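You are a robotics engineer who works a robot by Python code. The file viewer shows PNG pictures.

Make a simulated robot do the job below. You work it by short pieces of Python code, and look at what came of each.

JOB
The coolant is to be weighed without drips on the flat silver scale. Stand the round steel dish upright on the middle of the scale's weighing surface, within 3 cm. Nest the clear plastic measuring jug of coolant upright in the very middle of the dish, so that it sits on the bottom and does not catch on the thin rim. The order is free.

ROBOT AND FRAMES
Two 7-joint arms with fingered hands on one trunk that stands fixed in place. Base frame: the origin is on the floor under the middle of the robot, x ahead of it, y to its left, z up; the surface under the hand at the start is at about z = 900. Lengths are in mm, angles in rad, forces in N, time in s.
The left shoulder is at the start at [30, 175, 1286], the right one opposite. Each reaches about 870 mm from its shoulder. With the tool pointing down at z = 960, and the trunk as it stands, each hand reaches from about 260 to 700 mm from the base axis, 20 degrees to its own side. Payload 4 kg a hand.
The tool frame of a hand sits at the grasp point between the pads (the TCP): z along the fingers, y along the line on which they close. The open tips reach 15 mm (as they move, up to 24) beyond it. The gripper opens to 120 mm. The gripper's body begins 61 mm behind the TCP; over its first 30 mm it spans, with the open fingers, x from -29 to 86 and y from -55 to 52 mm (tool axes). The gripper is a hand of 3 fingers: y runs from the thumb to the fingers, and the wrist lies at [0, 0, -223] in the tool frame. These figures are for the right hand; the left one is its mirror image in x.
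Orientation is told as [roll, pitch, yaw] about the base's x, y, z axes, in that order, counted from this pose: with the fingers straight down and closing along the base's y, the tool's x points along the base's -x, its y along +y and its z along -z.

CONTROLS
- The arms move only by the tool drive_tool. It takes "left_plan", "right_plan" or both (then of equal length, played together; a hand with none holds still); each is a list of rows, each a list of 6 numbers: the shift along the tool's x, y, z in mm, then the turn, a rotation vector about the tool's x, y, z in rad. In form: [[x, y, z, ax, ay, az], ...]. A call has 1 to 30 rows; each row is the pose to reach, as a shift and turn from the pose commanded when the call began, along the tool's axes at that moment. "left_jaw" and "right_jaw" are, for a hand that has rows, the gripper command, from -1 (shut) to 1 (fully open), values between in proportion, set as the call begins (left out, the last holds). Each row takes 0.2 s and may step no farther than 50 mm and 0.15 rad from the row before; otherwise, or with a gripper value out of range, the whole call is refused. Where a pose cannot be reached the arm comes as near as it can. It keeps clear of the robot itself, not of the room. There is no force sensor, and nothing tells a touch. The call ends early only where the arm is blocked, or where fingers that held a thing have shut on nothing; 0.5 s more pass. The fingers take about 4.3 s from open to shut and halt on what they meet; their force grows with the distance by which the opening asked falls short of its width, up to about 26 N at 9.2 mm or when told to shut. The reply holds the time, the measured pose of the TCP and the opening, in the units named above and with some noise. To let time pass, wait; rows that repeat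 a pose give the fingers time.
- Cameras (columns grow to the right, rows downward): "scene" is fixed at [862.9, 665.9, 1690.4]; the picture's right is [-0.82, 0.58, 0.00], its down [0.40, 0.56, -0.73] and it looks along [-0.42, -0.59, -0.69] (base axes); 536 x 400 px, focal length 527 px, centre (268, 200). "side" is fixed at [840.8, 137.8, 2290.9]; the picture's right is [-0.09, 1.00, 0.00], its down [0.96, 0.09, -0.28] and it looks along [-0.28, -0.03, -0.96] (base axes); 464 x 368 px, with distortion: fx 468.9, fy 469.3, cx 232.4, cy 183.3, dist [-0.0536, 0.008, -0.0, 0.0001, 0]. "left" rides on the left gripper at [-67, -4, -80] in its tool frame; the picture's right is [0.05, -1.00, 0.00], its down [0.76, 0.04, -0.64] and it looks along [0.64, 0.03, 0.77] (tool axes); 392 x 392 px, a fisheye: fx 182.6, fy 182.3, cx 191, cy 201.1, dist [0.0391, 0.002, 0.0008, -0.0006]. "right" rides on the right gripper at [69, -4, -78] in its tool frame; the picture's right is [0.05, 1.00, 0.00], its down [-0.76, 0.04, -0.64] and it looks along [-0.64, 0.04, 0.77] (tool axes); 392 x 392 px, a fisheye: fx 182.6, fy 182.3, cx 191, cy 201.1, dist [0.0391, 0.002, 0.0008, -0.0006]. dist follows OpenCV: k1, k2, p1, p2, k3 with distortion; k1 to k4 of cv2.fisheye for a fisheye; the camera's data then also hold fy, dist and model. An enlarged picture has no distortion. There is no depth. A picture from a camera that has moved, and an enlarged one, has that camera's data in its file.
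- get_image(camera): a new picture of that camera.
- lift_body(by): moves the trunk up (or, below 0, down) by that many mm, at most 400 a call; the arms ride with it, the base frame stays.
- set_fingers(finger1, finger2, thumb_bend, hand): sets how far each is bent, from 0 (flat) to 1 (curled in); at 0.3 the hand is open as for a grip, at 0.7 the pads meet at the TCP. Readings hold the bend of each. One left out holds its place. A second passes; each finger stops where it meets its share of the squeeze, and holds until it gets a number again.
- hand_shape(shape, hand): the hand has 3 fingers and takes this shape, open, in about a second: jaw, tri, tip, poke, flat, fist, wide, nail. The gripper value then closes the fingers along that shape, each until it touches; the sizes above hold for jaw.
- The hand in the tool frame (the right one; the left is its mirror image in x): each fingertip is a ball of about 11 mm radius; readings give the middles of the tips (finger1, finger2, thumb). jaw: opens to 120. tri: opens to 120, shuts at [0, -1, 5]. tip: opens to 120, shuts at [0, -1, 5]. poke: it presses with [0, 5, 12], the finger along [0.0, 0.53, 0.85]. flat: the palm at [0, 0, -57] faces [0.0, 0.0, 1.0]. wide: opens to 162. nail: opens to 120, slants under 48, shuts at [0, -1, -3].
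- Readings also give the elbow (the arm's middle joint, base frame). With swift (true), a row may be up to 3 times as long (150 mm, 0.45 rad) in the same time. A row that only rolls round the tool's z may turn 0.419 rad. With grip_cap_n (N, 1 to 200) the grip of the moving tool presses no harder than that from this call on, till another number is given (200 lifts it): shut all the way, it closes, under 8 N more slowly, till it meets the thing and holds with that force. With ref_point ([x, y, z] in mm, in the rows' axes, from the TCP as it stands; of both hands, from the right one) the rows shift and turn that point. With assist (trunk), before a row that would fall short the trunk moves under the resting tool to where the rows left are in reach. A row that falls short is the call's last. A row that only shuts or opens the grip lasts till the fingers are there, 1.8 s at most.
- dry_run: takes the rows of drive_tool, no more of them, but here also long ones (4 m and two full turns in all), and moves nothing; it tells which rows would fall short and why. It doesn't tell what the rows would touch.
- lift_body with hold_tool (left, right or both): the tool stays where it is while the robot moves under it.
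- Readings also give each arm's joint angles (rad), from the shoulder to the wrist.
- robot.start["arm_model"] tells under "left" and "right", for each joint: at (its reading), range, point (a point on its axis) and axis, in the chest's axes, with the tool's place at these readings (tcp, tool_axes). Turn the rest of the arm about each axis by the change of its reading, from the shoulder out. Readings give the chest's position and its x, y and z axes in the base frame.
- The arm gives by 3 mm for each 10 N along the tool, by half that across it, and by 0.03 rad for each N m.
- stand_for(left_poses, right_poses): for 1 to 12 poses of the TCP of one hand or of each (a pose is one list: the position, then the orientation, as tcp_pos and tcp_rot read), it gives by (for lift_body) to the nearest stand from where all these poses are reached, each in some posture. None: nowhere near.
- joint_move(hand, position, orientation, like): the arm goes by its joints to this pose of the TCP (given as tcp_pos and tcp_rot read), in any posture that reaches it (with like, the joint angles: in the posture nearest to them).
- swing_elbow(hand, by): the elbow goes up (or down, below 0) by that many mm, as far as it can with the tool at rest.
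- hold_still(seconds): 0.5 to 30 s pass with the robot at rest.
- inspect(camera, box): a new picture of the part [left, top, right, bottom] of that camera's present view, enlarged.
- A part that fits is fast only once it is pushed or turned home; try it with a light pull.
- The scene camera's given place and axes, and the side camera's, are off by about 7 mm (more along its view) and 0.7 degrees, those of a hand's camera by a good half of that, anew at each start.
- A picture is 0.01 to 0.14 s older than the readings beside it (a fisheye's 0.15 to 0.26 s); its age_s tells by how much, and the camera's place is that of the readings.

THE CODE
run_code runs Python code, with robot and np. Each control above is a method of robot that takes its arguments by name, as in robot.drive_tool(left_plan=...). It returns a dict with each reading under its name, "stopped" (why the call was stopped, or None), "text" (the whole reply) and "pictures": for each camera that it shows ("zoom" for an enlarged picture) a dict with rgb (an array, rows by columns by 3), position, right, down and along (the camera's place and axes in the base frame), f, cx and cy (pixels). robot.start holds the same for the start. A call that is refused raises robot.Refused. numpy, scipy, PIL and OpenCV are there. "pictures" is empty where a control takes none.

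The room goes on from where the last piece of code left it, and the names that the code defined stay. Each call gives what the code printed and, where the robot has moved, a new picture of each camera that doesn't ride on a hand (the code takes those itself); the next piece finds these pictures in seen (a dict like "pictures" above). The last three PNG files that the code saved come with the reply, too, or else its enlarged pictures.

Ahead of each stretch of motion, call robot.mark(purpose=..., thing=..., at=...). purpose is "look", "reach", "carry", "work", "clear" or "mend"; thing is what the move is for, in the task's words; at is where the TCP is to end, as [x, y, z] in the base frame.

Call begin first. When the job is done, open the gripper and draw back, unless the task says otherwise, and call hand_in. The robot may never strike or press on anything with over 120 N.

Request:
begin()

```text
The code runs in /workdir/runs/start0.
t: 0.0
left_tcp_pos: [456.8, 242.7, 1238.1]
left_tcp_rot: [-0.001, 0.002, 0.001]
left_width: 120.0
left_shape: jaw
left_bend: [0.3, 0.3, 0.3]
left_fingertips: [[-15.6, 70.9, 5.4], [15.5, 71.0, 5.5], [-0.1, -72.0, 2.8]]
left_joint angles: [-0.023, 0.323, -0.037, 1.754, -0.384, 1.093, 1.742]
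left_elbow: [168.3, 275.8, 1571.2]
right_tcp_pos: [477.3, -81.5, 1196.2]
right_tcp_rot: [0.0, 0.0, 0.002]
right_width: 119.7
right_shape: jaw
right_bend: [0.3, 0.3, 0.3]
right_fingertips: [[15.2, 69.6, 4.1], [-14.7, 70.1, 4.3], [0.4, -72.0, 2.4]]
right_joint angles: [-0.138, 0.569, 0.201, 1.707, -0.513, 1.051, -0.958]
right_elbow: [234.9, -231.6, 1544.0]
trunk travel left (down, up): [-347.0, 193.0]
chest position: [0.1, 0.8, 1284.6]
chest axes: [[1.0, 0.0004, -0.0004], [-0.0004, 1.0, 0.0], [0.0004, 0.0, 1.0]]
at 0 s; pictures: scene, side
```

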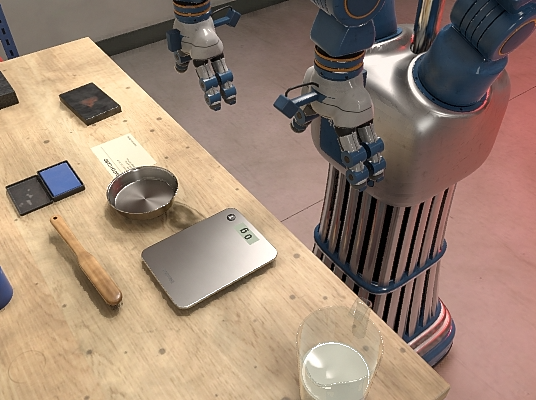

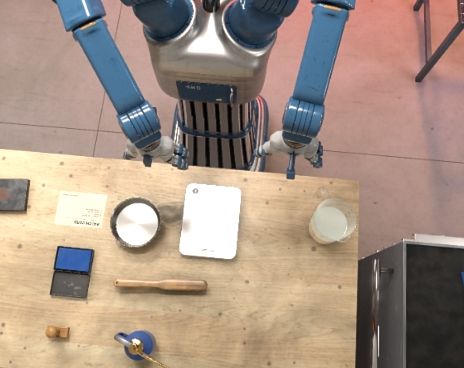

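```python
from PIL import Image
import cv2
print(robot.start.keys())
def save(p,name,scale=1):
    im=Image.fromarray(np.asarray(p['rgb']).astype(np.uint8))
    if scale!=1: im=im.resize((int(im.width*scale),int(im.height*scale)),Image.LANCZOS)
    im.save(name)
Z={}
def zoom(cam,box,name):
    r=robot.inspect(camera=cam,box=box)
    p=r['pictures']['zoom']; Z[name]=p; save(p,name+'.png')
    print(name,{k:(v if k!='rgb' else np.shape(v)) for k,v in p.items()})
    return p
zoom('scene',[270,270,410,400],'sc_jug')
zoom('side',[295,180,375,260],'sd_jug')
zoom('scene',[90,145,200,245],'sc_dish')
print(robot.start['arm_model'])
```

```text
dict_keys(['stopped', 'text', 't', 'left_tcp_pos', 'left_tcp_rot', 'left_width', 'left_shape', 'left_bend', 'left_fingertips', 'left_joint angles', 'left_elbow', 'right_tcp_pos', 'right_tcp_rot', 'right_width', 'right_shape', 'right_bend', 'right_fingertips', 'right_joint angles', 'right_elbow', 'trunk travel left (down, up)', 'chest position', 'chest axes', 'pictures', 'arm_model'])
sc_jug {'position': array([ 862.9,  665.9, 1690.4]), 'right': array([-0.8158,  0.5784,  0.    ]), 'down': array([ 0.3979,  0.5613, -0.7257]), 'along': array([-0.4197, -0.592 , -0.688 ]), 'f': 1621.8, 'cx': 46.5, 'cy': -215.4, 'age_s': 0.107, 'rgb': (400, 536, 3)}
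sd_jug {'position': array([ 840.8,  137.8, 2290.9]), 'right': array([-0.0912,  0.9958,  0.    ]), 'down': array([ 0.9559,  0.0876, -0.2802]), 'along': array([-0.2791, -0.0256, -0.9599]), 'f': 2178.1, 'cx': -246.9, 'cy': 15.4, 'age_s': 0.063, 'rgb': (374, 464, 3)}
sc_dish {'position': array([ 862.9,  665.9, 1690.4]), 'right': array([-0.8158,  0.5784,  0.    ]), 'down': array([ 0.3979,  0.5613, -0.7257]), 'along': array([-0.4197, -0.592 , -0.688 ]), 'f': 2108.4, 'cx': 760.0, 'cy': 220.0, 'age_s': 0.107, 'rgb': (400, 536, 3)}
{'left': {'at': [-0.02269, 0.32236, -0.03683, 1.75423, -0.3831, 1.09223, 1.74166], 'range': [[-2.25147, 2.25147], [-1.46608, 2.05949], [-2.56563, 2.56563], [0.03491, 2.56563], [-2.86234, 2.86234], [-2.00713, 2.00713], [-3.00197, 3.00197]], 'point': [[29.6, 120.1, -150.1], [29.5, 175.0, 0.2], [61.1, 206.8, 89.4], [168.9, 277.6, 286.7], [272.4, 273.4, 271.1], [455.2, 242.0, 175.0], [455.2, 242.0, 105.0]], 'axis': [[-0.0004, 0.3429, 0.9394], [0.0228, 0.9391, -0.3428], [-0.3164, -0.3185, -0.8936], [-0.0122, 0.9432, -0.3319], [-0.875, 0.1506, 0.4602], [0.1697, 0.9855, 0.0], [-0.0004, 0.0, 1.0]], 'slides': [False, False, False, False, False, False, False], 'tcp': [455.2, 242.0, -47.6], 'tool_axes': [[-1.0, -0.0004, -0.0004], [-0.0004, 1.0, 0.0], [0.0004, 0.0, -1.0]]}, 'right': {'at': [-0.13736, 0.5695, 0.20089, 1.70763, -0.5133, 1.05016, -0.95888], 'range': [[-2.25147, 2.25147], [-1.46608, 2.05949], [-2.56563, 2.56563], [0.03491, 2.56563], [-2.86234, 2.86234], [-2.00713, 2.00713], [-3.00197, 3.00197]], 'point': [[29.6, -120.2, -150.1], [29.5, -175.0, 0.2], [82.8, -196.9, 81.7], [235.6, -231.0, 258.0], [328.3, -187.5, 236.3], [476.7, -83.4, 132.4], [476.7, -83.4, 62.4]], 'axis': [[0.0004, 0.3429, -0.9394], [-0.1371, 0.9305, 0.3396], [0.5338, -0.2194, 0.8167],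 [-0.3008, 0.8533, 0.4259], [0.7101, 0.4985, -0.4973], [-0.5747, 0.8184, -0.0002], [0.0004, 0.0, -1.0]], 'slides': [False, False, False, False, False, False, False], 'tcp': [476.7, -83.4, -90.2], 'tool_axes': [[-1.0, -0.0004, -0.0004], [-0.0004, 1.0, 0.0], [0.0004, 0.0, -1.0]]}}
at 0 s; pictures: sc_jug.png, sd_jug.png, sc_dish.png
```

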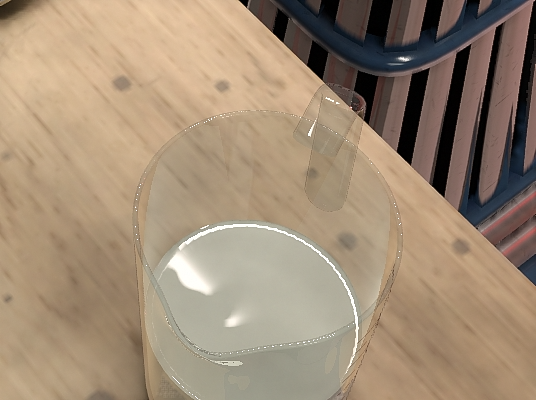

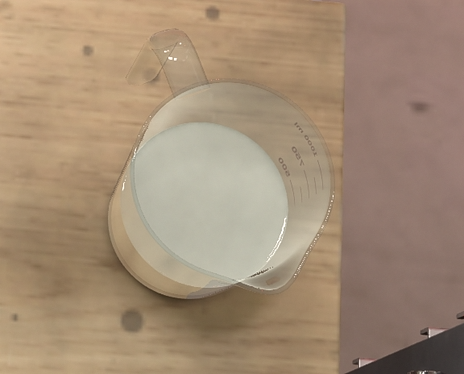

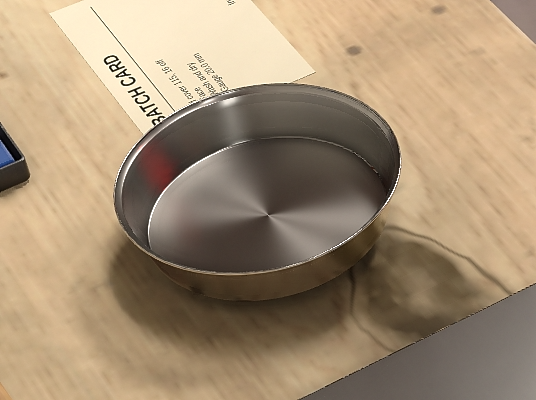

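```python
zoom('side',[100,187,172,259],'sd_dish')
zoom('side',[165,175,255,265],'sd_scale')
zoom('scene',[130,195,290,320],'sc_scale')
```

```text
sd_dish {'position': array([ 840.8,  137.8, 2290.9]), 'right': array([-0.0912,  0.9958,  0.    ]), 'down': array([ 0.9559,  0.0876, -0.2802]), 'along': array([-0.2791, -0.0256, -0.9599]), 'f': 2423.4, 'cx': 732.2, 'cy': -19.4, 'age_s': 0.063, 'rgb': (374, 464, 3)}
sd_scale {'position': array([ 840.8,  137.8, 2290.9]), 'right': array([-0.0912,  0.9958,  0.    ]), 'down': array([ 0.9559,  0.0876, -0.2802]), 'along': array([-0.2791, -0.0256, -0.9599]), 'f': 1943.2, 'cx': 325.1, 'cy': 34.4, 'age_s': 0.063, 'rgb': (374, 464, 3)}
sc_scale {'position': array([ 862.9,  665.9, 1690.4]), 'right': array([-0.8158,  0.5784,  0.    ]), 'down': array([ 0.3979,  0.5613, -0.7257]), 'along': array([-0.4197, -0.592 , -0.688 ]), 'f': 1686.7, 'cx': 453.6, 'cy': 16.0, 'age_s': 0.107, 'rgb': (400, 536, 3)}
at 0 s; pictures: sd_dish.png, sd_scale.png, sc_scale.png
```

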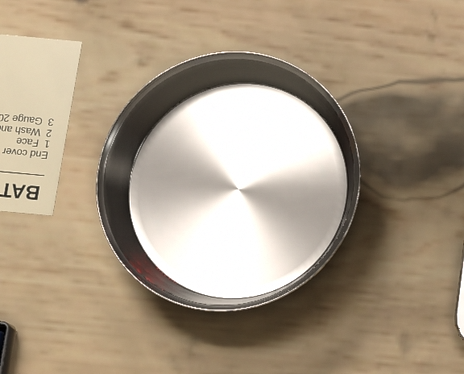

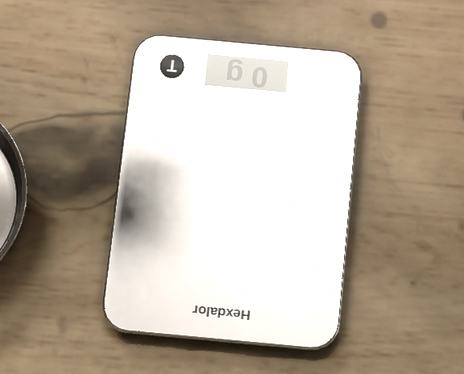

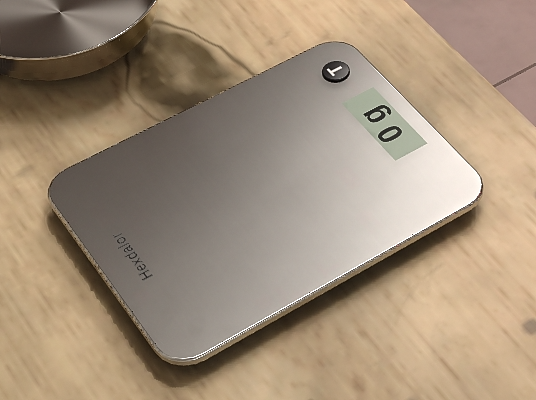

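```python
def img(cam,name,scale=2):
    r=robot.get_image(camera=cam)
    p=r['pictures'][cam]; Z[name]=p; save(p,name+'.png',scale)
    print(name,{k:(v if k!='rgb' else np.shape(v)) for k,v in p.items()})
    return p
img('left','L0');img('right','R0');img('scene','S0')
```

```text
L0 {'position': array([ 523.4,  240. , 1317.3]), 'right': array([-5.420e-02, -9.986e-01,  4.000e-04]), 'down': array([-0.7636,  0.0417,  0.6444]), 'along': array([-0.6435,  0.0346, -0.7647]), 'f': 182.6, 'cx': 191.0, 'cy': 201.1, 'fy': 182.3, 'dist': array([ 0.0391,  0.002 ,  0.0008, -0.0006]), 'model': 'fisheye', 'age_s': 0.191, 'rgb': (392, 392, 3)}
R0 {'position': array([ 410. ,  -87.7, 1272.4]), 'right': array([-5.300e-02,  9.986e-01,  7.000e-04]), 'down': array([0.7648, 0.0401, 0.643 ]), 'along': array([ 0.6422,  0.0346, -0.7657]), 'f': 182.6, 'cx': 191.0, 'cy': 201.1, 'fy': 182.3, 'dist': array([ 0.0391,  0.002 ,  0.0008, -0.0006]), 'model': 'fisheye', 'age_s': 0.188, 'rgb': (392, 392, 3)}
S0 {'position': array([ 862.9,  665.9, 1690.4]), 'right': array([-0.8158,  0.5784,  0.    ]), 'down': array([ 0.3979,  0.5613, -0.7257]), 'along': array([-0.4197, -0.592 , -0.688 ]), 'f': 527.1, 'cx': 268.0, 'cy': 200.0, 'age_s': 0.107, 'rgb': (400, 536, 3)}
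at 0 s; pictures: L0.png, R0.png, S0.png
```

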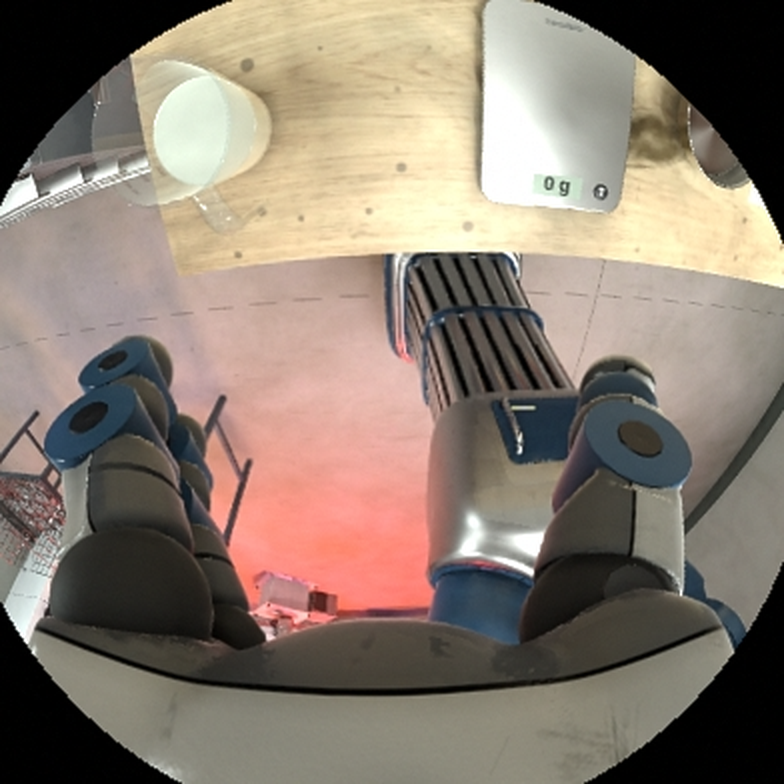

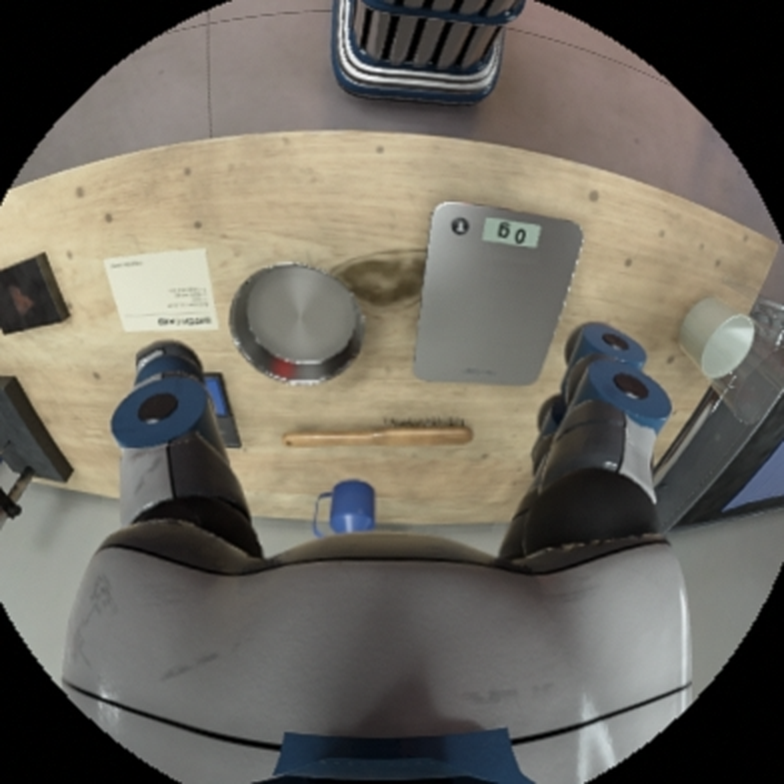

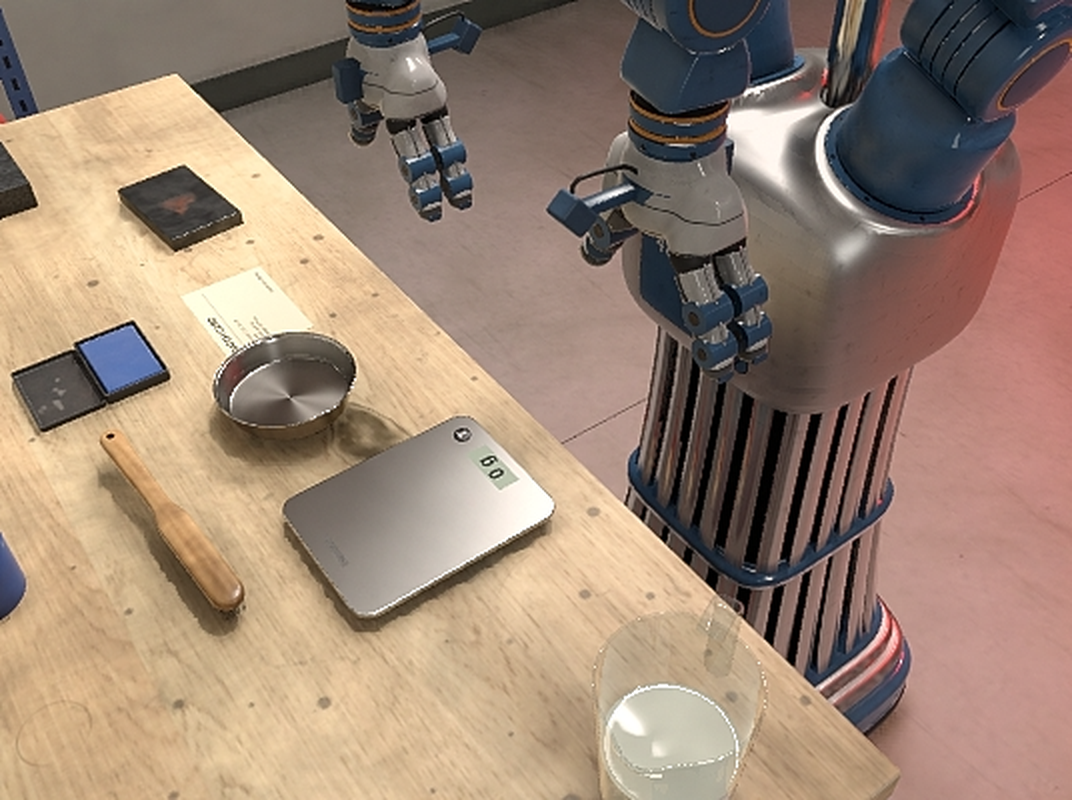

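```python
zoom('left',[45,15,155,125],'L_jug')
zoom('right',[105,118,192,205],'R_dish')
zoom('right',[195,90,305,205],'R_scale')
```

```text
L_jug {'position': array([ 523.4,  240. , 1317.3]), 'right': array([-5.420e-02, -9.986e-01,  4.000e-04]), 'down': array([-0.7636,  0.0417,  0.6444]), 'along': array([-0.6435,  0.0346, -0.7647]), 'f': 202.7, 'cx': 434.4, 'cy': 434.4, 'age_s': 0.191, 'rgb': (392, 392, 3)}
R_dish {'position': array([ 410. ,  -87.7, 1272.4]), 'right': array([-5.300e-02,  9.986e-01,  7.000e-04]), 'down': array([0.7648, 0.0401, 0.643 ]), 'along': array([ 0.6422,  0.0346, -0.7657]), 'f': 717.7, 'cx': 387.5, 'cy': 375.2, 'age_s': 0.188, 'rgb': (392, 392, 3)}
R_scale {'position': array([ 410. ,  -87.7, 1272.4]), 'right': array([-5.300e-02,  9.986e-01,  7.000e-04]), 'down': array([0.7648, 0.0401, 0.643 ]), 'along': array([ 0.6422,  0.0346, -0.7657]), 'f': 480.6, 'cx': -4.4, 'cy': 380.2, 'age_s': 0.188, 'rgb': (392, 392, 3)}
at 0 s; pictures: L_jug.png, R_dish.png, R_scale.png
```

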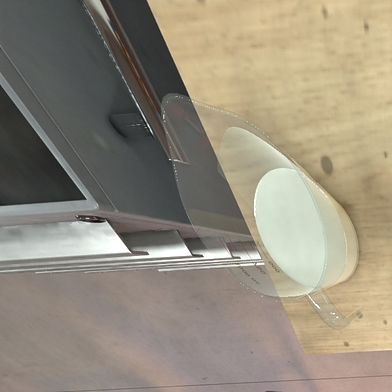

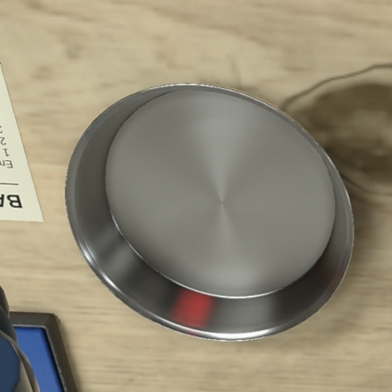

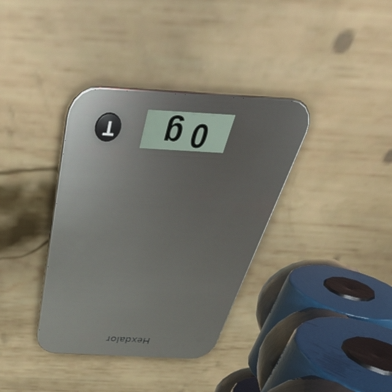

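```python
zoom('right',[325,135,392,215],'R_jug')
zoom('left',[225,0,335,120],'L_scale')
img('side','D0')
```

```text
R_jug {'position': array([ 410. ,  -87.7, 1272.4]), 'right': array([-5.300e-02,  9.986e-01,  7.000e-04]), 'down': array([0.7648, 0.0401, 0.643 ]), 'along': array([ 0.6422,  0.0346, -0.7657]), 'f': 390.7, 'cx': -342.7, 'cy': 292.9, 'age_s': 0.188, 'rgb': (392, 392, 3)}
L_scale {'position': array([ 523.4,  240. , 1317.3]), 'right': array([-5.420e-02, -9.986e-01,  4.000e-04]), 'down': array([-0.7636,  0.0417,  0.6444]), 'along': array([-0.6435,  0.0346, -0.7647]), 'f': 201.6, 'cx': -40.4, 'cy': 432.0, 'age_s': 0.191, 'rgb': (392, 392, 3)}
D0 {'position': array([ 840.8,  137.8, 2290.9]), 'right': array([-0.0912,  0.9958,  0.    ]), 'down': array([ 0.9559,  0.0876, -0.2802]), 'along': array([-0.2791, -0.0256, -0.9599]), 'f': 468.9, 'cx': 232.4, 'cy': 183.3, 'fy': 469.3, 'dist': array([-0.0536,  0.008 , -0.    ,  0.0001,  0.    ]), 'model': 'radial', 'age_s': 0.063, 'rgb': (368, 464, 3)}
at 0 s; pictures: R_jug.png, L_scale.png, D0.png
```

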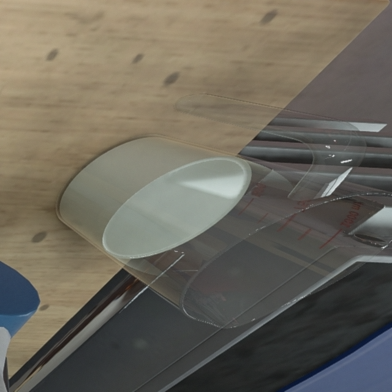

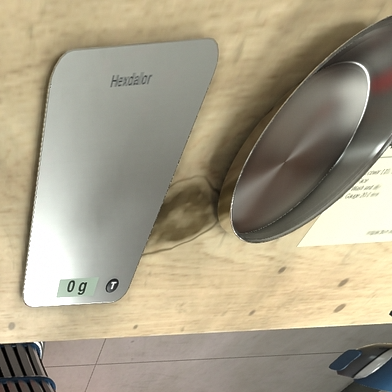

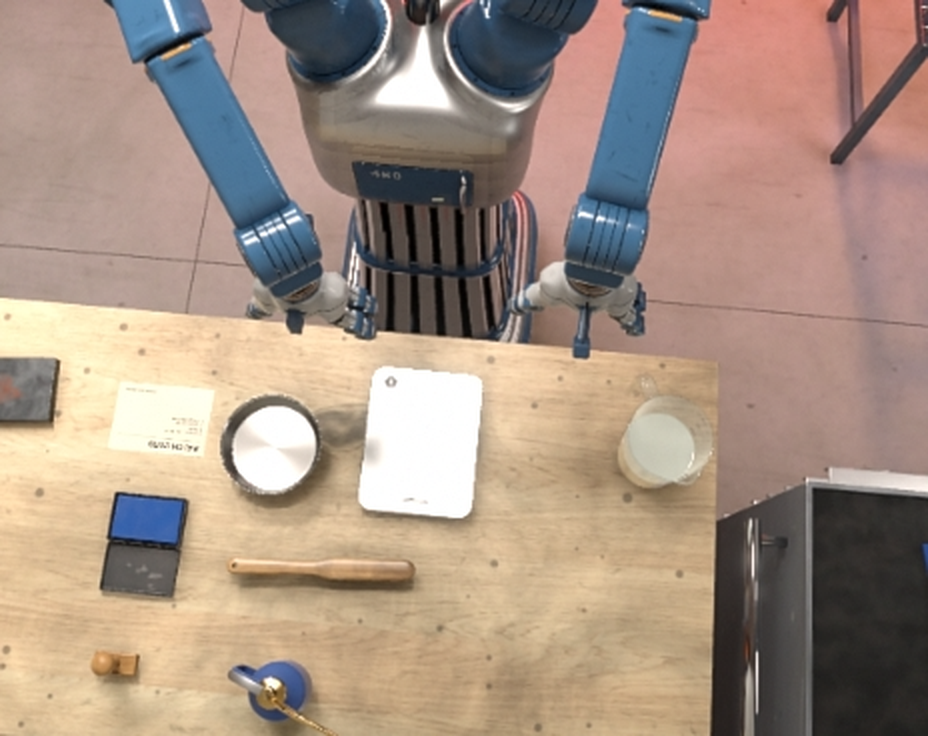

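```python
from scipy.spatial.transform import Rotation as Rot
from scipy.optimize import least_squares
np.set_printoptions(precision=3,suppress=True,linewidth=160)
def camR(p): 
    M=np.array([p['right'],p['down'],p['along']],float).T
    u,s,vt=np.linalg.svd(M); return u@vt
def proj(p,X):
    X=np.atleast_2d(np.asarray(X,float)); c=(X-np.asarray(p['position']))@camR(p)
    fx=p['f']; fy=p.get('fy',fx); m=p.get('model')
    if m=='fisheye':
        r=np.hypot(c[:,0],c[:,1]); th=np.arctan2(r,c[:,2]); k=p['dist']
        td=th*(1+k[0]*th**2+k[1]*th**4+k[2]*th**6+k[3]*th**8); s=td/np.maximum(r,1e-9)
        x=c[:,0]*s;y=c[:,1]*s
    else:
        x=c[:,0]/c[:,2];y=c[:,1]/c[:,2]
        if m=='radial':
            k=p['dist'];r2=x*x+y*y;s=1+k[0]*r2+k[1]*r2*r2
            x,y=x*s+2*k[2]*x*y+k[3]*(r2+2*x*x),y*s+k[2]*(r2+2*y*y)+2*k[3]*x*y
    return np.c_[fx*x+p['cx'],fy*y+p['cy']]
def ray(p,uv):
    fx=p['f']; fy=p.get('fy',fx); m=p.get('model')
    x=(uv[0]-p['cx'])/fx;y=(uv[1]-p['cy'])/fy
    if m=='fisheye':
        td=np.hypot(x,y);k=p['dist'];th=td
        for _ in range(30): th=td/(1+k[0]*th**2+k[1]*th**4+k[2]*th**6+k[3]*th**8)
        d=np.array([x/td*np.sin(th),y/td*np.sin(th),np.cos(th)])
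    else:
        if m=='radial':
            k=p['dist'];x0,y0=x,y
            for _ in range(30):
                r2=x*x+y*y;s=1+k[0]*r2+k[1]*r2*r2;x=x0/s;y=y0/s
        d=np.array([x,y,1.]);d/=np.linalg.norm(d)
    return np.asarray(p['position'],float),camR(p)@d
def onz(p,uv,z):
    o,d=ray(p,uv);return o+d*(z-o[2])/d[2]
def tri(obs):
    A=np.zeros((3,3));b=np.zeros(3);rs=[]
    for p,uv in obs:
        o,d=ray(Z[p] if isinstance(p,str) else p,uv);M=np.eye(3)-np.outer(d,d);A+=M;b+=M@o;rs.append((o,M))
    X=np.linalg.solve(A,b);return X,[round(float(np.linalg.norm(M@(X-o))),1) for o,M in rs]
PTS={'dishc':[('sc_dish',(268,214)),('sd_dish',(238.5,188)),('R_dish',(222,202)),('L_scale',(287,161))],
'tare':[('sc_scale',(335,70)),('sd_scale',(172,66)),('R_scale',(107,127)),('L_scale',(112,286))],
'd1':[('sc_scale',(367,88)),('sd_scale',(208,55)),('R_scale',(147,110)),('L_scale',(95,295))],
'd2':[('sc_scale',(427,145)),('sd_scale',(288,62)),('R_scale',(236,114)),('L_scale',(56,297))],
'd3':[('sc_scale',(396,160)),('sd_scale',(286,91)),('R_scale',(223,153)),('L_scale',(59,279))]}
for k,v in PTS.items():
    print(k,tri(v),'hands',tri(v[2:]),'fixed',tri(v[:2]))
def ortho(p,z,xr=(300,800),yr=(-400,550),s=1.0):
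    xs=np.arange(xr[0],xr[1],1/s);ys=np.arange(yr[0],yr[1],1/s)
    Y,X=np.meshgrid(ys,xs);P=np.c_[X.ravel(),Y.ravel(),np.full(X.size,z)]
    uv=proj(p,P).astype(np.float32)
    return cv2.remap(np.asarray(p['rgb']).astype(np.uint8),uv[:,0].reshape(X.shape),uv[:,1].reshape(X.shape),cv2.INTER_CUBIC)
o=[ortho(Z[n],900) for n in ['S0','D0','L0','R0']]
Image.fromarray(np.vstack(o[:2])).save('o1.png');Image.fromarray(np.vstack(o[2:])).save('o2.png')
```

```text
dishc (array([ 595.527, -170.507,  907.442]), [4.7, 6.2, 1.6, 2.5]) hands (array([ 595.875, -168.924,  910.539]), [1.2, 1.2]) fixed (array([ 592.18 , -175.671,  897.905]), [4.4, 4.4])
tare (array([479.893,  -7.379, 913.862]), [1.8, 5.1, 3.8, 1.3]) hands (array([482.014,  -7.335, 912.899]), [2.0, 2.0]) fixed (array([475.772,  -9.952, 908.136]), [2.5, 2.5])
d1 (array([469.36 ,  16.908, 912.867]), [3.2, 5.4, 3.0, 0.3]) hands (array([470.771,  16.623, 914.047]), [1.5, 1.5]) fixed (array([465.94 ,  15.154, 907.219]), [3.7, 3.7])
d2 (array([468.124,  78.09 , 910.479]), [1.9, 5.4, 3.9, 2.2]) hands (array([470.834,  78.714, 908.856]), [1.5, 1.5]) fixed (array([462.584,  74.918, 902.95 ]), [1.6, 1.6])
d3 (array([491.755,  78.634, 911.715]), [1.7, 6.4, 4.7, 3.6]) hands (array([495.446,  79.38 , 907.586]), [1.8, 1.8]) fixed (array([485.824,  75.551, 904.829]), [2.1, 2.1])
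at 0 s; pictures: o1.png, o2.png
```

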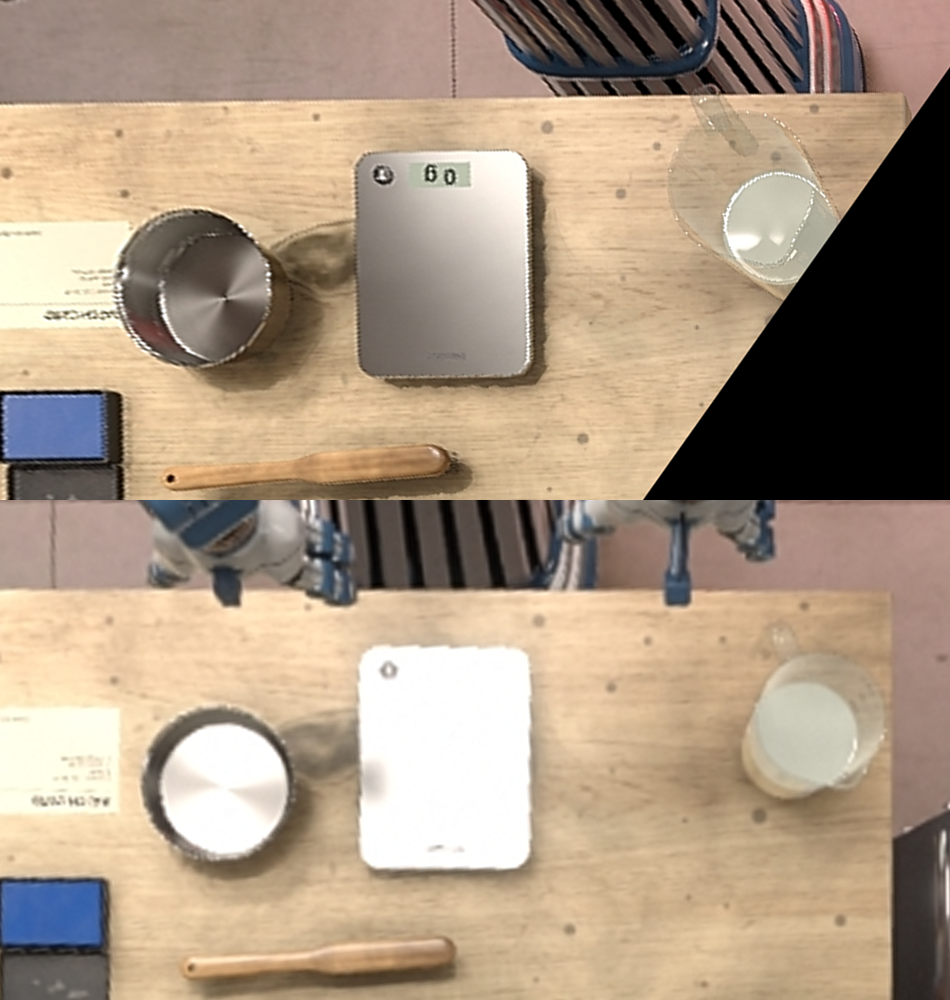

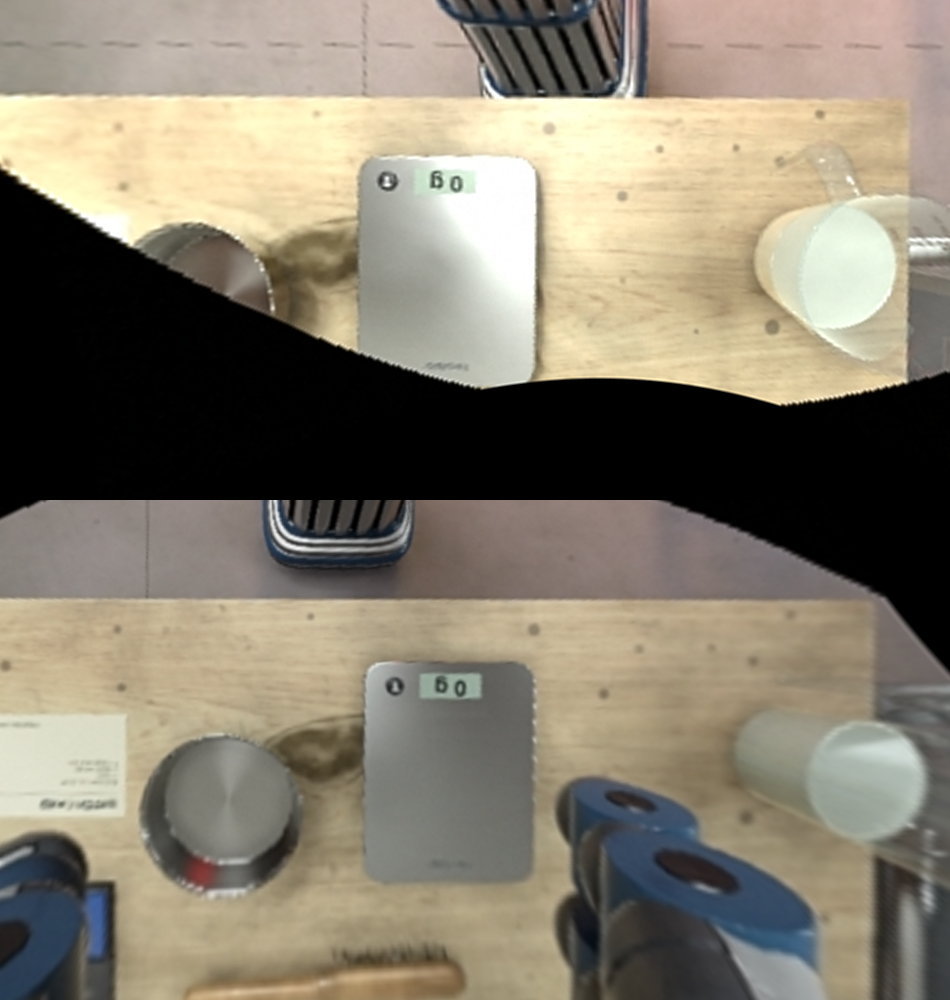

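```python
KN={'k1':{'S0':(547,127),'D0':(539,121),'L0':(549,128),'R0':(534,129)},
'k2':{'S0':(619,192),'D0':(611,187),'L0':(622,196),'R0':(604,193)},
'k3':{'S0':(657,147),'D0':(648,140),'L0':(659,149),'R0':(639,149)},
'k4':{'S0':(119,133),'L0':(118,127),'R0':(117,129)},
'k5':{'S0':(123,193),'D0':(114,180),'L0':(124,186),'R0':(121,187)},
'k6':{'S0':(316,117),'L0':(316,114),'R0':(310,116)},
'k7':{'S0':(817,112),'D0':(804,106),'L0':(820,114),'R0':(791,115)},
'k8':{'D0':(759,316),'L0':(772,327),'R0':(746,317)},
'k9':{'S0':(583,438),'D0':(570,429)},
'k10':{'S0':(6,173),'R0':(5,165)},
'k11':{'D0':(723,139),'L0':(736,148),'R0':(712,148)}}
def blob(p,x,y,z,w=14,rad=5):
    s=3
    im=ortho(p,z,(x-w,x+w),(y-w,y+w),s).astype(np.float32)[:,:,0]
    d=cv2.GaussianBlur(im,(0,0),7*s)-cv2.GaussianBlur(im,(0,0),2.5*s)
    yy,xx=np.mgrid[:d.shape[0],:d.shape[1]]
    m=np.hypot(yy-w*s,xx-w*s)<rad*s
    i,j=np.unravel_index(np.argmax(np.where(m,d,-1e9)),d.shape)
    wt=np.clip(d-0.6*d[i,j],0,None)*(np.hypot(yy-i,xx-j)<5*s)
    i2=(wt*yy).sum()/wt.sum();j2=(wt*xx).sum()/wt.sum()
    return proj(p,[x-w+i2/s,y-w+j2/s,z])[0],d[i,j],(i2/s-w,j2/s-w)
TAB={}
for k,v in KN.items():
    TAB[k]=[]
    for n,(c,r) in v.items():
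        uv,q,dd=blob(Z[n],300+r,-400+c,900)
        TAB[k].append((n,uv)); print(k,n,np.round(dd,1),round(float(q),1),end=' | ')
    print()
def camof(n):
    if n.startswith('sc') or n.startswith('S'):return 0
    if n.startswith('sd') or n.startswith('D'):return 1
    return 2 if n.startswith('L') else 3
CAL=np.zeros((4,6))
def cor(n,cal=None):
    cal=CAL if cal is None else cal
    p=dict(Z[n]);c=cal[camof(n)];R=camR(p)
    p['position']=np.asarray(p['position'])+R@c[:3];R=R@Rot.from_rotvec(c[3:]).as_matrix()
    p['right'],p['down'],p['along']=R.T;return p
def BA():
    global CAL,TZ,XP
    tk=list(TAB);pk=list(PTS)
    x0=np.r_[CAL.ravel(),900,np.concatenate([tri(TAB[k])[0][:2] for k in tk]),np.concatenate([tri(PTS[k])[0] for k in pk])]
    sig=np.array([[4,4,7,.007,.007,.007]]*2+[[2.3,2.3,3.5,.004,.004,.004]]*2)
    names=set(n for v in list(TAB.values())+list(PTS.values()) for n,_ in v)|set(n for n,_,_,_ in KNOWN)
    def un(x):
        X={k:np.r_[x[25+2*i:27+2*i],x[24]] for i,k in enumerate(tk)};o=25+2*len(tk)
        X.update({k:x[o+3*i:o+3*i+3] for i,k in enumerate(pk)});return X
    def res(x):
        cal=x[:24].reshape(4,6);C={n:cor(n,cal) for n in names};X=un(x)
        r=[(cal/sig).ravel(),[(x[24]-900)/8]]
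        for k,v in list(TAB.items())+list(PTS.items()):
            for n,uv in v:
                s=(0.0008 if camof(n)<2 else 0.002)*C[n]['f']
                r.append((proj(C[n],X[k])[0]-uv)/max(s,0.4))
        for n,uv,P,s in KNOWN: r.append((proj(C[n],P)[0]-uv)/s)
        return np.concatenate(r)
    s=least_squares(res,x0,loss='soft_l1',x_scale='jac')
    CAL=s.x[:24].reshape(4,6);TZ=s.x[24];XP=un(s.x)
    cov=np.linalg.inv(s.jac.T@s.jac);sd=np.sqrt(np.diag(cov))
    print('rms',np.sqrt(np.mean(s.fun**2)),'max',np.abs(s.fun).max(),'TZ',TZ,sd[24],'pt sd',sd[25:27]);print(CAL)
    for k in pk:print(k,XP[k])
KNOWN=[]
BA()
```

```text
k1 S0 [-0.  -0.2] 34.8 | k1 D0 [-0.4 -0.6] 31.3 | k1 L0 [ 0.5 -0.1] 25.8 | k1 R0 [ 0.3 -0.4] 30.9 | 
k2 S0 [1.4 1.4] 34.3 | k2 D0 [ 0.1 -0.2] 30.7 | k2 L0 [-0.1 -0.1] 37.3 | k2 R0 [ 0.5 -0.6] 28.1 | 
k3 S0 [-1.1 -0.4] 33.1 | k3 D0 [ 0.8 -0.7] 27.1 | k3 L0 [-0.1  0.4] 29.1 | k3 R0 [-0.1 -0.1] 18.2 | 
k4 S0 [ 0.  -0.3] 35.3 | k4 L0 [-0.3  0.1] 20.7 | k4 R0 [-0.   0.1] 22.8 | 
k5 S0 [0.5 1.3] 43.3 | k5 D0 [ 0.4 -0.4] 29.0 | k5 L0 [ 0.4 -1.1] 30.1 | k5 R0 [0.2 0.1] 28.6 | 
k6 S0 [-0.3 -0.2] 35.7 | k6 L0 [-0.6  0.2] 14.5 | k6 R0 [0.1 0.1] 22.7 | 
k7 S0 [-4.  -3.1] 29.6 | k7 D0 [-0.4 -0.1] 25.8 | k7 L0 [-0.3 -0.4] 36.2 | k7 R0 [-0.8 -0.9] 14.3 | 
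k8 D0 [-0.2 -0.2] 25.6 | k8 L0 [ 0.4 -0.1] 29.4 | k8 R0 [ 0.4 -0.2] 20.8 | 
k9 S0 [ 0.1 -1. ] 40.2 | k9 D0 [ 0.2 -0.7] 35.4 | 
k10 S0 [-0.4  0. ] 49.4 | k10 R0 [0.2 0.1] 34.4 | 
k11 D0 [ 0.7 -0.6] 19.0 | k11 L0 [-0.1 -0.3] 27.5 | k11 R0 [-0.  -0.7] 11.8 | 
rms 0.7776007325821791 max 3.1349966989906193 TZ 896.5824677512545 4.053101764472757 pt sd [3.15  2.179]
[[  0.744  -1.131   4.402   0.      0.002   0.015]
 [  0.056   0.137  -7.896  -0.003   0.004   0.001]
 [  0.794  -2.461   9.021  -0.002   0.011   0.   ]
 [  1.159   1.484 -10.972  -0.001   0.004   0.002]]
dishc [ 593.914 -167.93   910.172]
tare [478.795  -3.839 916.961]
d1 [467.953  20.529 916.981]
d2 [467.387  81.979 915.442]
d3 [491.121  82.261 916.282]
at 0 s; pictures: none, as the robot has not moved
```

```python
zoom('scene',[160,20,250,115],'sc_rh')
zoom('scene',[270,80,400,200],'sc_lh')
zoom('side',[250,120,330,185],'sd_lh')
zoom('side',[115,115,195,180],'sd_rh')
def toolR(rot): return Rot.from_euler('xyz',rot).as_matrix()@np.diag([-1.,1,-1])
def tips(r,h): return np.asarray(r[h+'_tcp_pos'])+np.asarray(r[h+'_fingertips'])@toolR(r[h+'_tcp_rot']).T
def overlay(n,curves=[],balls=[],scale=2,name=None,raw=False):
    p=Z[n] if raw else cor(n);im=cv2.resize(np.asarray(p['rgb']).astype(np.uint8),None,fx=scale,fy=scale,interpolation=cv2.INTER_CUBIC)
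    for C in curves:
        for u in proj(p,C)*scale: 
            if np.all(np.abs(u)<1e4): cv2.circle(im,(int(round(u[0])),int(round(u[1]))),1,(255,0,0),-1)
    for B,rad in balls:
        u=proj(p,B)[0]*scale;d=np.linalg.norm(B-p['position'])
        cv2.circle(im,(int(round(u[0])),int(round(u[1]))),int(rad/d*p['f']*scale),(0,255,0),1)
    if name: Image.fromarray(im).save(name)
    return im
st=robot.start
overlay('sc_rh',balls=[(t,11) for t in tips(st,'right')],name='a.png')
overlay('sc_lh',balls=[(t,11) for t in tips(st,'left')],name='b.png')
Image.fromarray(np.vstack([overlay('sd_lh',balls=[(t,11) for t in tips(st,'left')]),overlay('sd_rh',balls=[(t,11) for t in tips(st,'right')])])).save('c.png')
```

```text
sc_rh {'position': array([ 862.9,  665.9, 1690.4]), 'right': array([-0.816,  0.578,  0.   ]), 'down': array([ 0.398,  0.561, -0.726]), 'along': array([-0.42 , -0.592, -0.688]), 'f': 2219.3, 'cx': 533.3, 'cy': 757.9, 'age_s': 0.107, 'rgb': (400, 536, 3)}
sc_lh {'position': array([ 862.9,  665.9, 1690.4]), 'right': array([-0.816,  0.578,  0.   ]), 'down': array([ 0.398,  0.561, -0.726]), 'along': array([-0.42 , -0.592, -0.688]), 'f': 1757.0, 'cx': 44.7, 'cy': 400.0, 'age_s': 0.107, 'rgb': (400, 536, 3)}
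sd_lh {'position': array([ 840.8,  137.8, 2290.9]), 'right': array([-0.091,  0.996,  0.   ]), 'down': array([ 0.956,  0.088, -0.28 ]), 'along': array([-0.279, -0.026, -0.96 ]), 'f': 2692.7, 'cx': -99.9, 'cy': 364.1, 'age_s': 0.063, 'rgb': (374, 464, 3)}
sd_rh {'position': array([ 840.8,  137.8, 2290.9]), 'right': array([-0.091,  0.996,  0.   ]), 'down': array([ 0.956,  0.088, -0.28 ]), 'along': array([-0.279, -0.026, -0.96 ]), 'f': 2685.9, 'cx': 676.9, 'cy': 392.7, 'age_s': 0.063, 'rgb': (374, 464, 3)}
at 0 s; pictures: a.png, b.png, c.png
```

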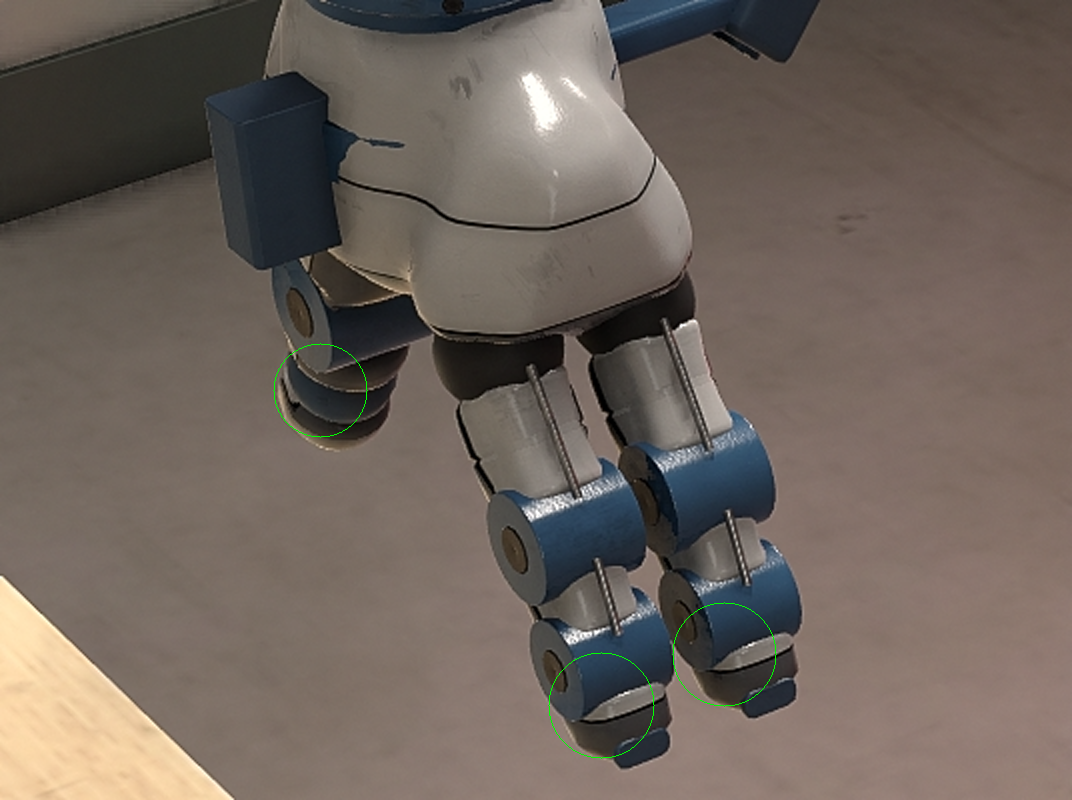

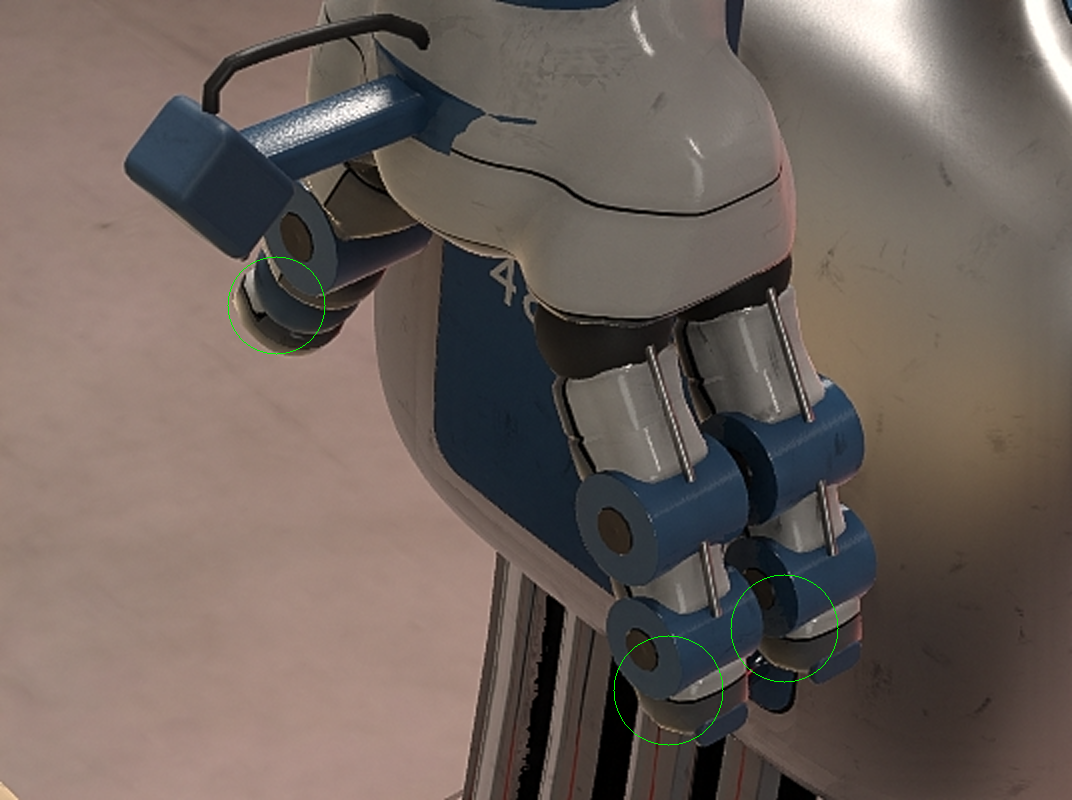

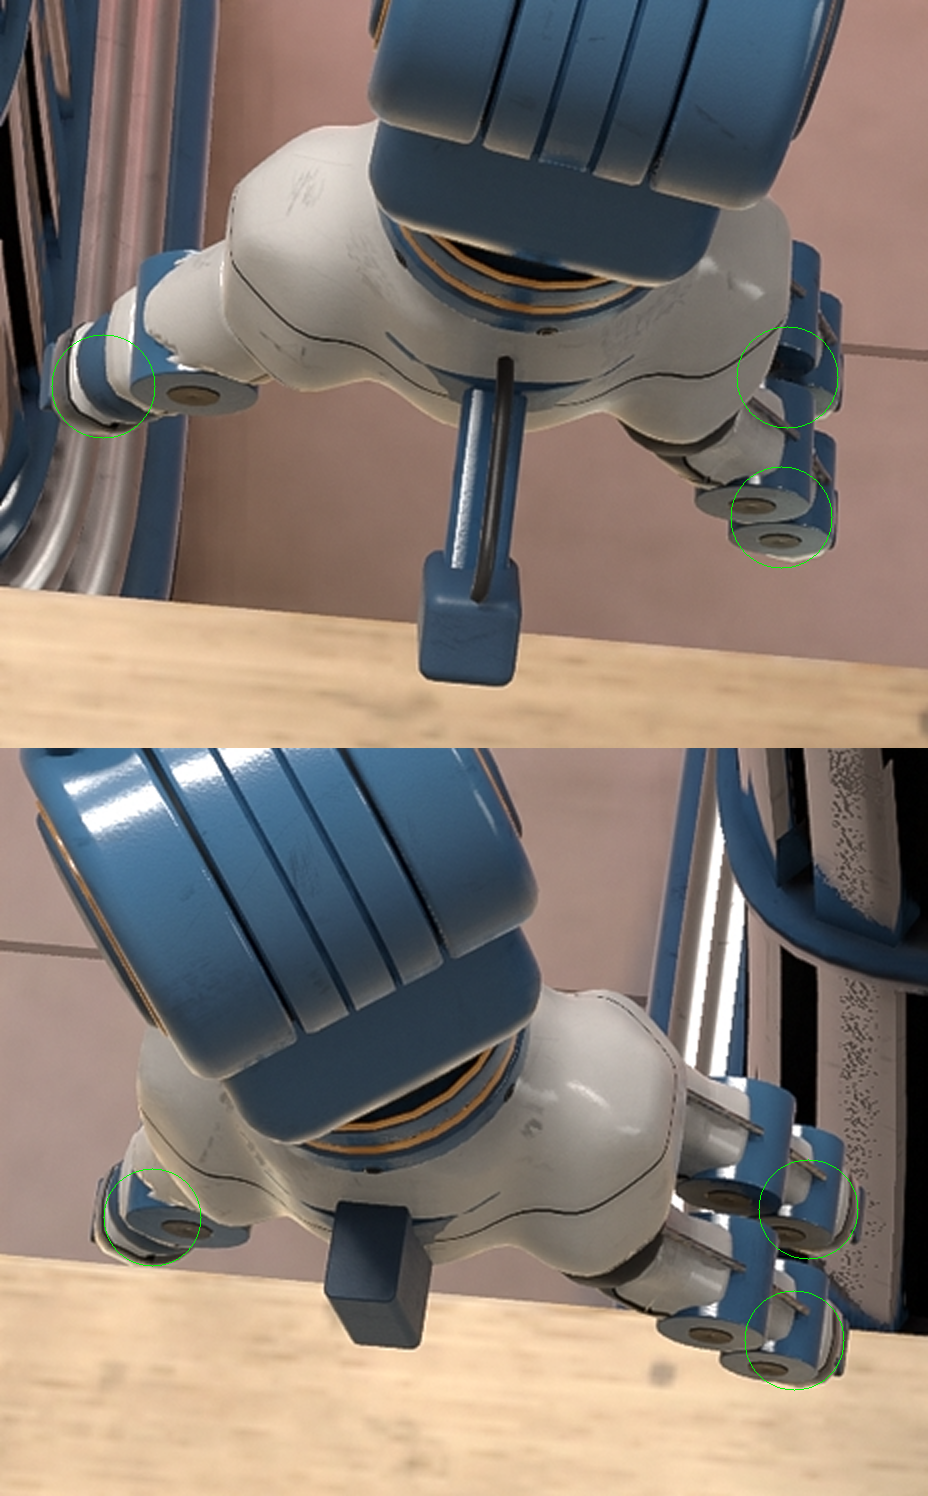

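```python
tr=tips(st,'right');tl=tips(st,'left')
print(tr,tl)
KNOWN=[('sc_rh',np.array([742,655])/2,tr[0],4),('sc_rh',np.array([615,705])/2,tr[1],4),('sc_rh',np.array([333,402])/2,tr[2],4),
('sc_lh',np.array([692,680])/2,tl[0],4),('sc_lh',np.array([808,620])/2,tl[1],4),('sc_lh',np.array([288,305])/2,tl[2],4),
('sd_lh',np.array([103,382])/2,tl[2],3),('sd_lh',np.array([783,512])/2,tl[0],3),
('sd_rh',np.array([152,1214-748])/2,tr[2],3),('sd_rh',np.array([808,1205-748])/2,tr[0],3),('sd_rh',np.array([795,1338-748])/2,tr[1],3)]
TAB['k7']=TAB['k7'][1:]
for k in TAB: TAB[k]=[(n,uv+(0.5 if n=='S0' else 0)) for n,uv in TAB[k]]
# pixel convention check between zooms and whole pictures
for zn,fn,xr,yr in [('sc_scale','S0',(450,620),(-20,120)),('sd_dish','D0',(520,670),(-250,-80)),('R_scale','R0',(430,620),(-40,140)),('L_scale','L0',(420,620),(-60,140))]:
    a=ortho(Z[zn],910,xr,yr).astype(np.float32).mean(2);b=ortho(Z[fn],910,xr,yr).astype(np.float32).mean(2)
    a=cv2.GaussianBlur(a,(0,0),1.5)
    W=np.eye(2,3,dtype=np.float32);_,W=cv2.findTransformECC(a,b,W,cv2.MOTION_TRANSLATION)
    c=np.array([np.mean(xr),np.mean(yr),910]);print(zn,W[:,2],proj(Z[fn],c+[W[1,2],W[0,2],0])-proj(Z[fn],c))
BA()
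def circ(c,n=120):
    a=np.linspace(0,2*np.pi,n,endpoint=False);return np.c_[c[0]+c[3]*np.cos(a),c[1]+c[3]*np.sin(a),np.full(n,c[2])]
def fitc(obs,c0,fixz=None):
    C={n:cor(n) for n in obs}
    def res(c):
        z=c[2] if fixz is None else fixz
        return [np.linalg.norm(onz(C[n],uv,z)[:2]-c[:2])-c[3] for n in obs for uv in obs[n]]+([] if fixz is None else [c[2]-fixz])
    s=least_squares(res,c0,loss='soft_l1');print(s.x,'rms',np.sqrt(np.mean(s.fun**2)));return s.x
DR={'sc_dish':[(114,195),(401,160),(290,84),(225,275),(150,131),(200,100),(350,97),(385,125),(380,208),(330,247),(280,267),(170,265),(130,237)],
'sd_dish':[(97,190),(359,175),(232,51),(225,310)],'R_dish':[(66,195),(354,230),(180,84),(225,340)]}
DB={'sc_dish':[(148,225),(290,137),(200,160),(350,150),(165,190)],'sd_dish':[(130,195),(347,188),(240,85),(235,298)],'R_dish':[(105,180),(237,297),(336,205),(150,270)]}
dr=fitc(DR,[594,-168,940,75]);db=fitc(DB,[594,-168,900,62])
JR={'sc_jug':[(134,215),(255,110),(402,235),(170,140),(375,165),(210,117),(393,275),(143,258)],'sd_jug':[(235,81),(333,180),(300,107),(180,95),(325,222),(152,125)],'R_jug':[(183,297),(230,240),(300,205)],'L_jug':[(285,297),(245,285),(200,235)]}
JL={'sc_jug':[(250,224),(358,325),(320,252),(180,245)],'sd_jug':[(133,180),(200,122),(289,215),(260,145)],'R_jug':[(103,240),(250,170),(220,158),(130,258),(160,180),(200,236)],'L_jug':[(255,205),(278,168),(327,250),(303,286)]}
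jr=fitc(JR,[550,400,1040,58]);jl=fitc(JL,[550,400,960,52])
JB={'sd_jug':[(108,218),(185,299),(130,272),(155,292)],'R_jug':[(56,210),(70,180),(100,155)],'L_jug':[(359,250),(345,283),(345,205)]}
jb=fitc(JB,[550,400,900,50],TZ)
Image.fromarray(np.hstack([overlay(n,[circ(dr),circ(db)])[:748] for n in ['sd_dish','R_dish']])).save('a.png')
Image.fromarray(np.hstack([overlay(n,[circ(jr),circ(jl),circ(jb)])[:748] for n in ['sd_jug','sc_jug']])).save('b.png')
Image.fromarray(np.hstack([overlay(n,[circ(jr),circ(jl),circ(jb)]) for n in ['L_jug','R_jug']])).save('c.png')
```

```text
[[ 461.961  -11.931 1192.1  ]
 [ 491.86   -11.371 1191.9  ]
 [ 477.044 -153.501 1193.8  ]] [[ 472.318  313.61  1232.598]
 [ 441.218  313.679 1232.56 ]
 [ 456.967  170.697 1235.372]]
sc_scale [-1.206 -0.069] [[-0.293 -0.39 ]]
sd_dish [-1.207 -1.33 ] [[-0.333 -0.472]]
R_scale [-1.426 -0.922] [[-0.54  -0.483]]
L_scale [0.785 0.682] [[-0.293 -0.346]]
rms 0.7377768505704907 max 3.0009288363826965 TZ 898.5683132953425 2.5407200597035717 pt sd [1.542 1.165]
[[ -2.272   1.816   6.99    0.004   0.002   0.015]
 [  1.     -1.691  -7.176  -0.005   0.003   0.003]
 [  1.893  -3.267   6.318  -0.001   0.009   0.001]
 [  1.025   3.742 -10.436  -0.002   0.003   0.004]]
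dishc [ 595.726 -168.065  912.626]
tare [481.156  -4.271 919.491]
d1 [470.312  20.057 919.37 ]
d2 [469.941  81.197 918.028]
d3 [493.592  81.571 918.843]
[ 596.414 -168.201  941.319   74.454] rms 0.7203853897484719
[ 596.485 -167.807  912.661   63.161] rms 0.8597559368755571
[ 555.813  396.617 1042.623   59.345] rms 2.388531800078335
[556.3   399.519 962.874  50.874] rms 4.623424939635452
[554.117 401.651 898.568  53.424] rms 3.3533517539703714
at 0 s; pictures: a.png, b.png, c.png
```

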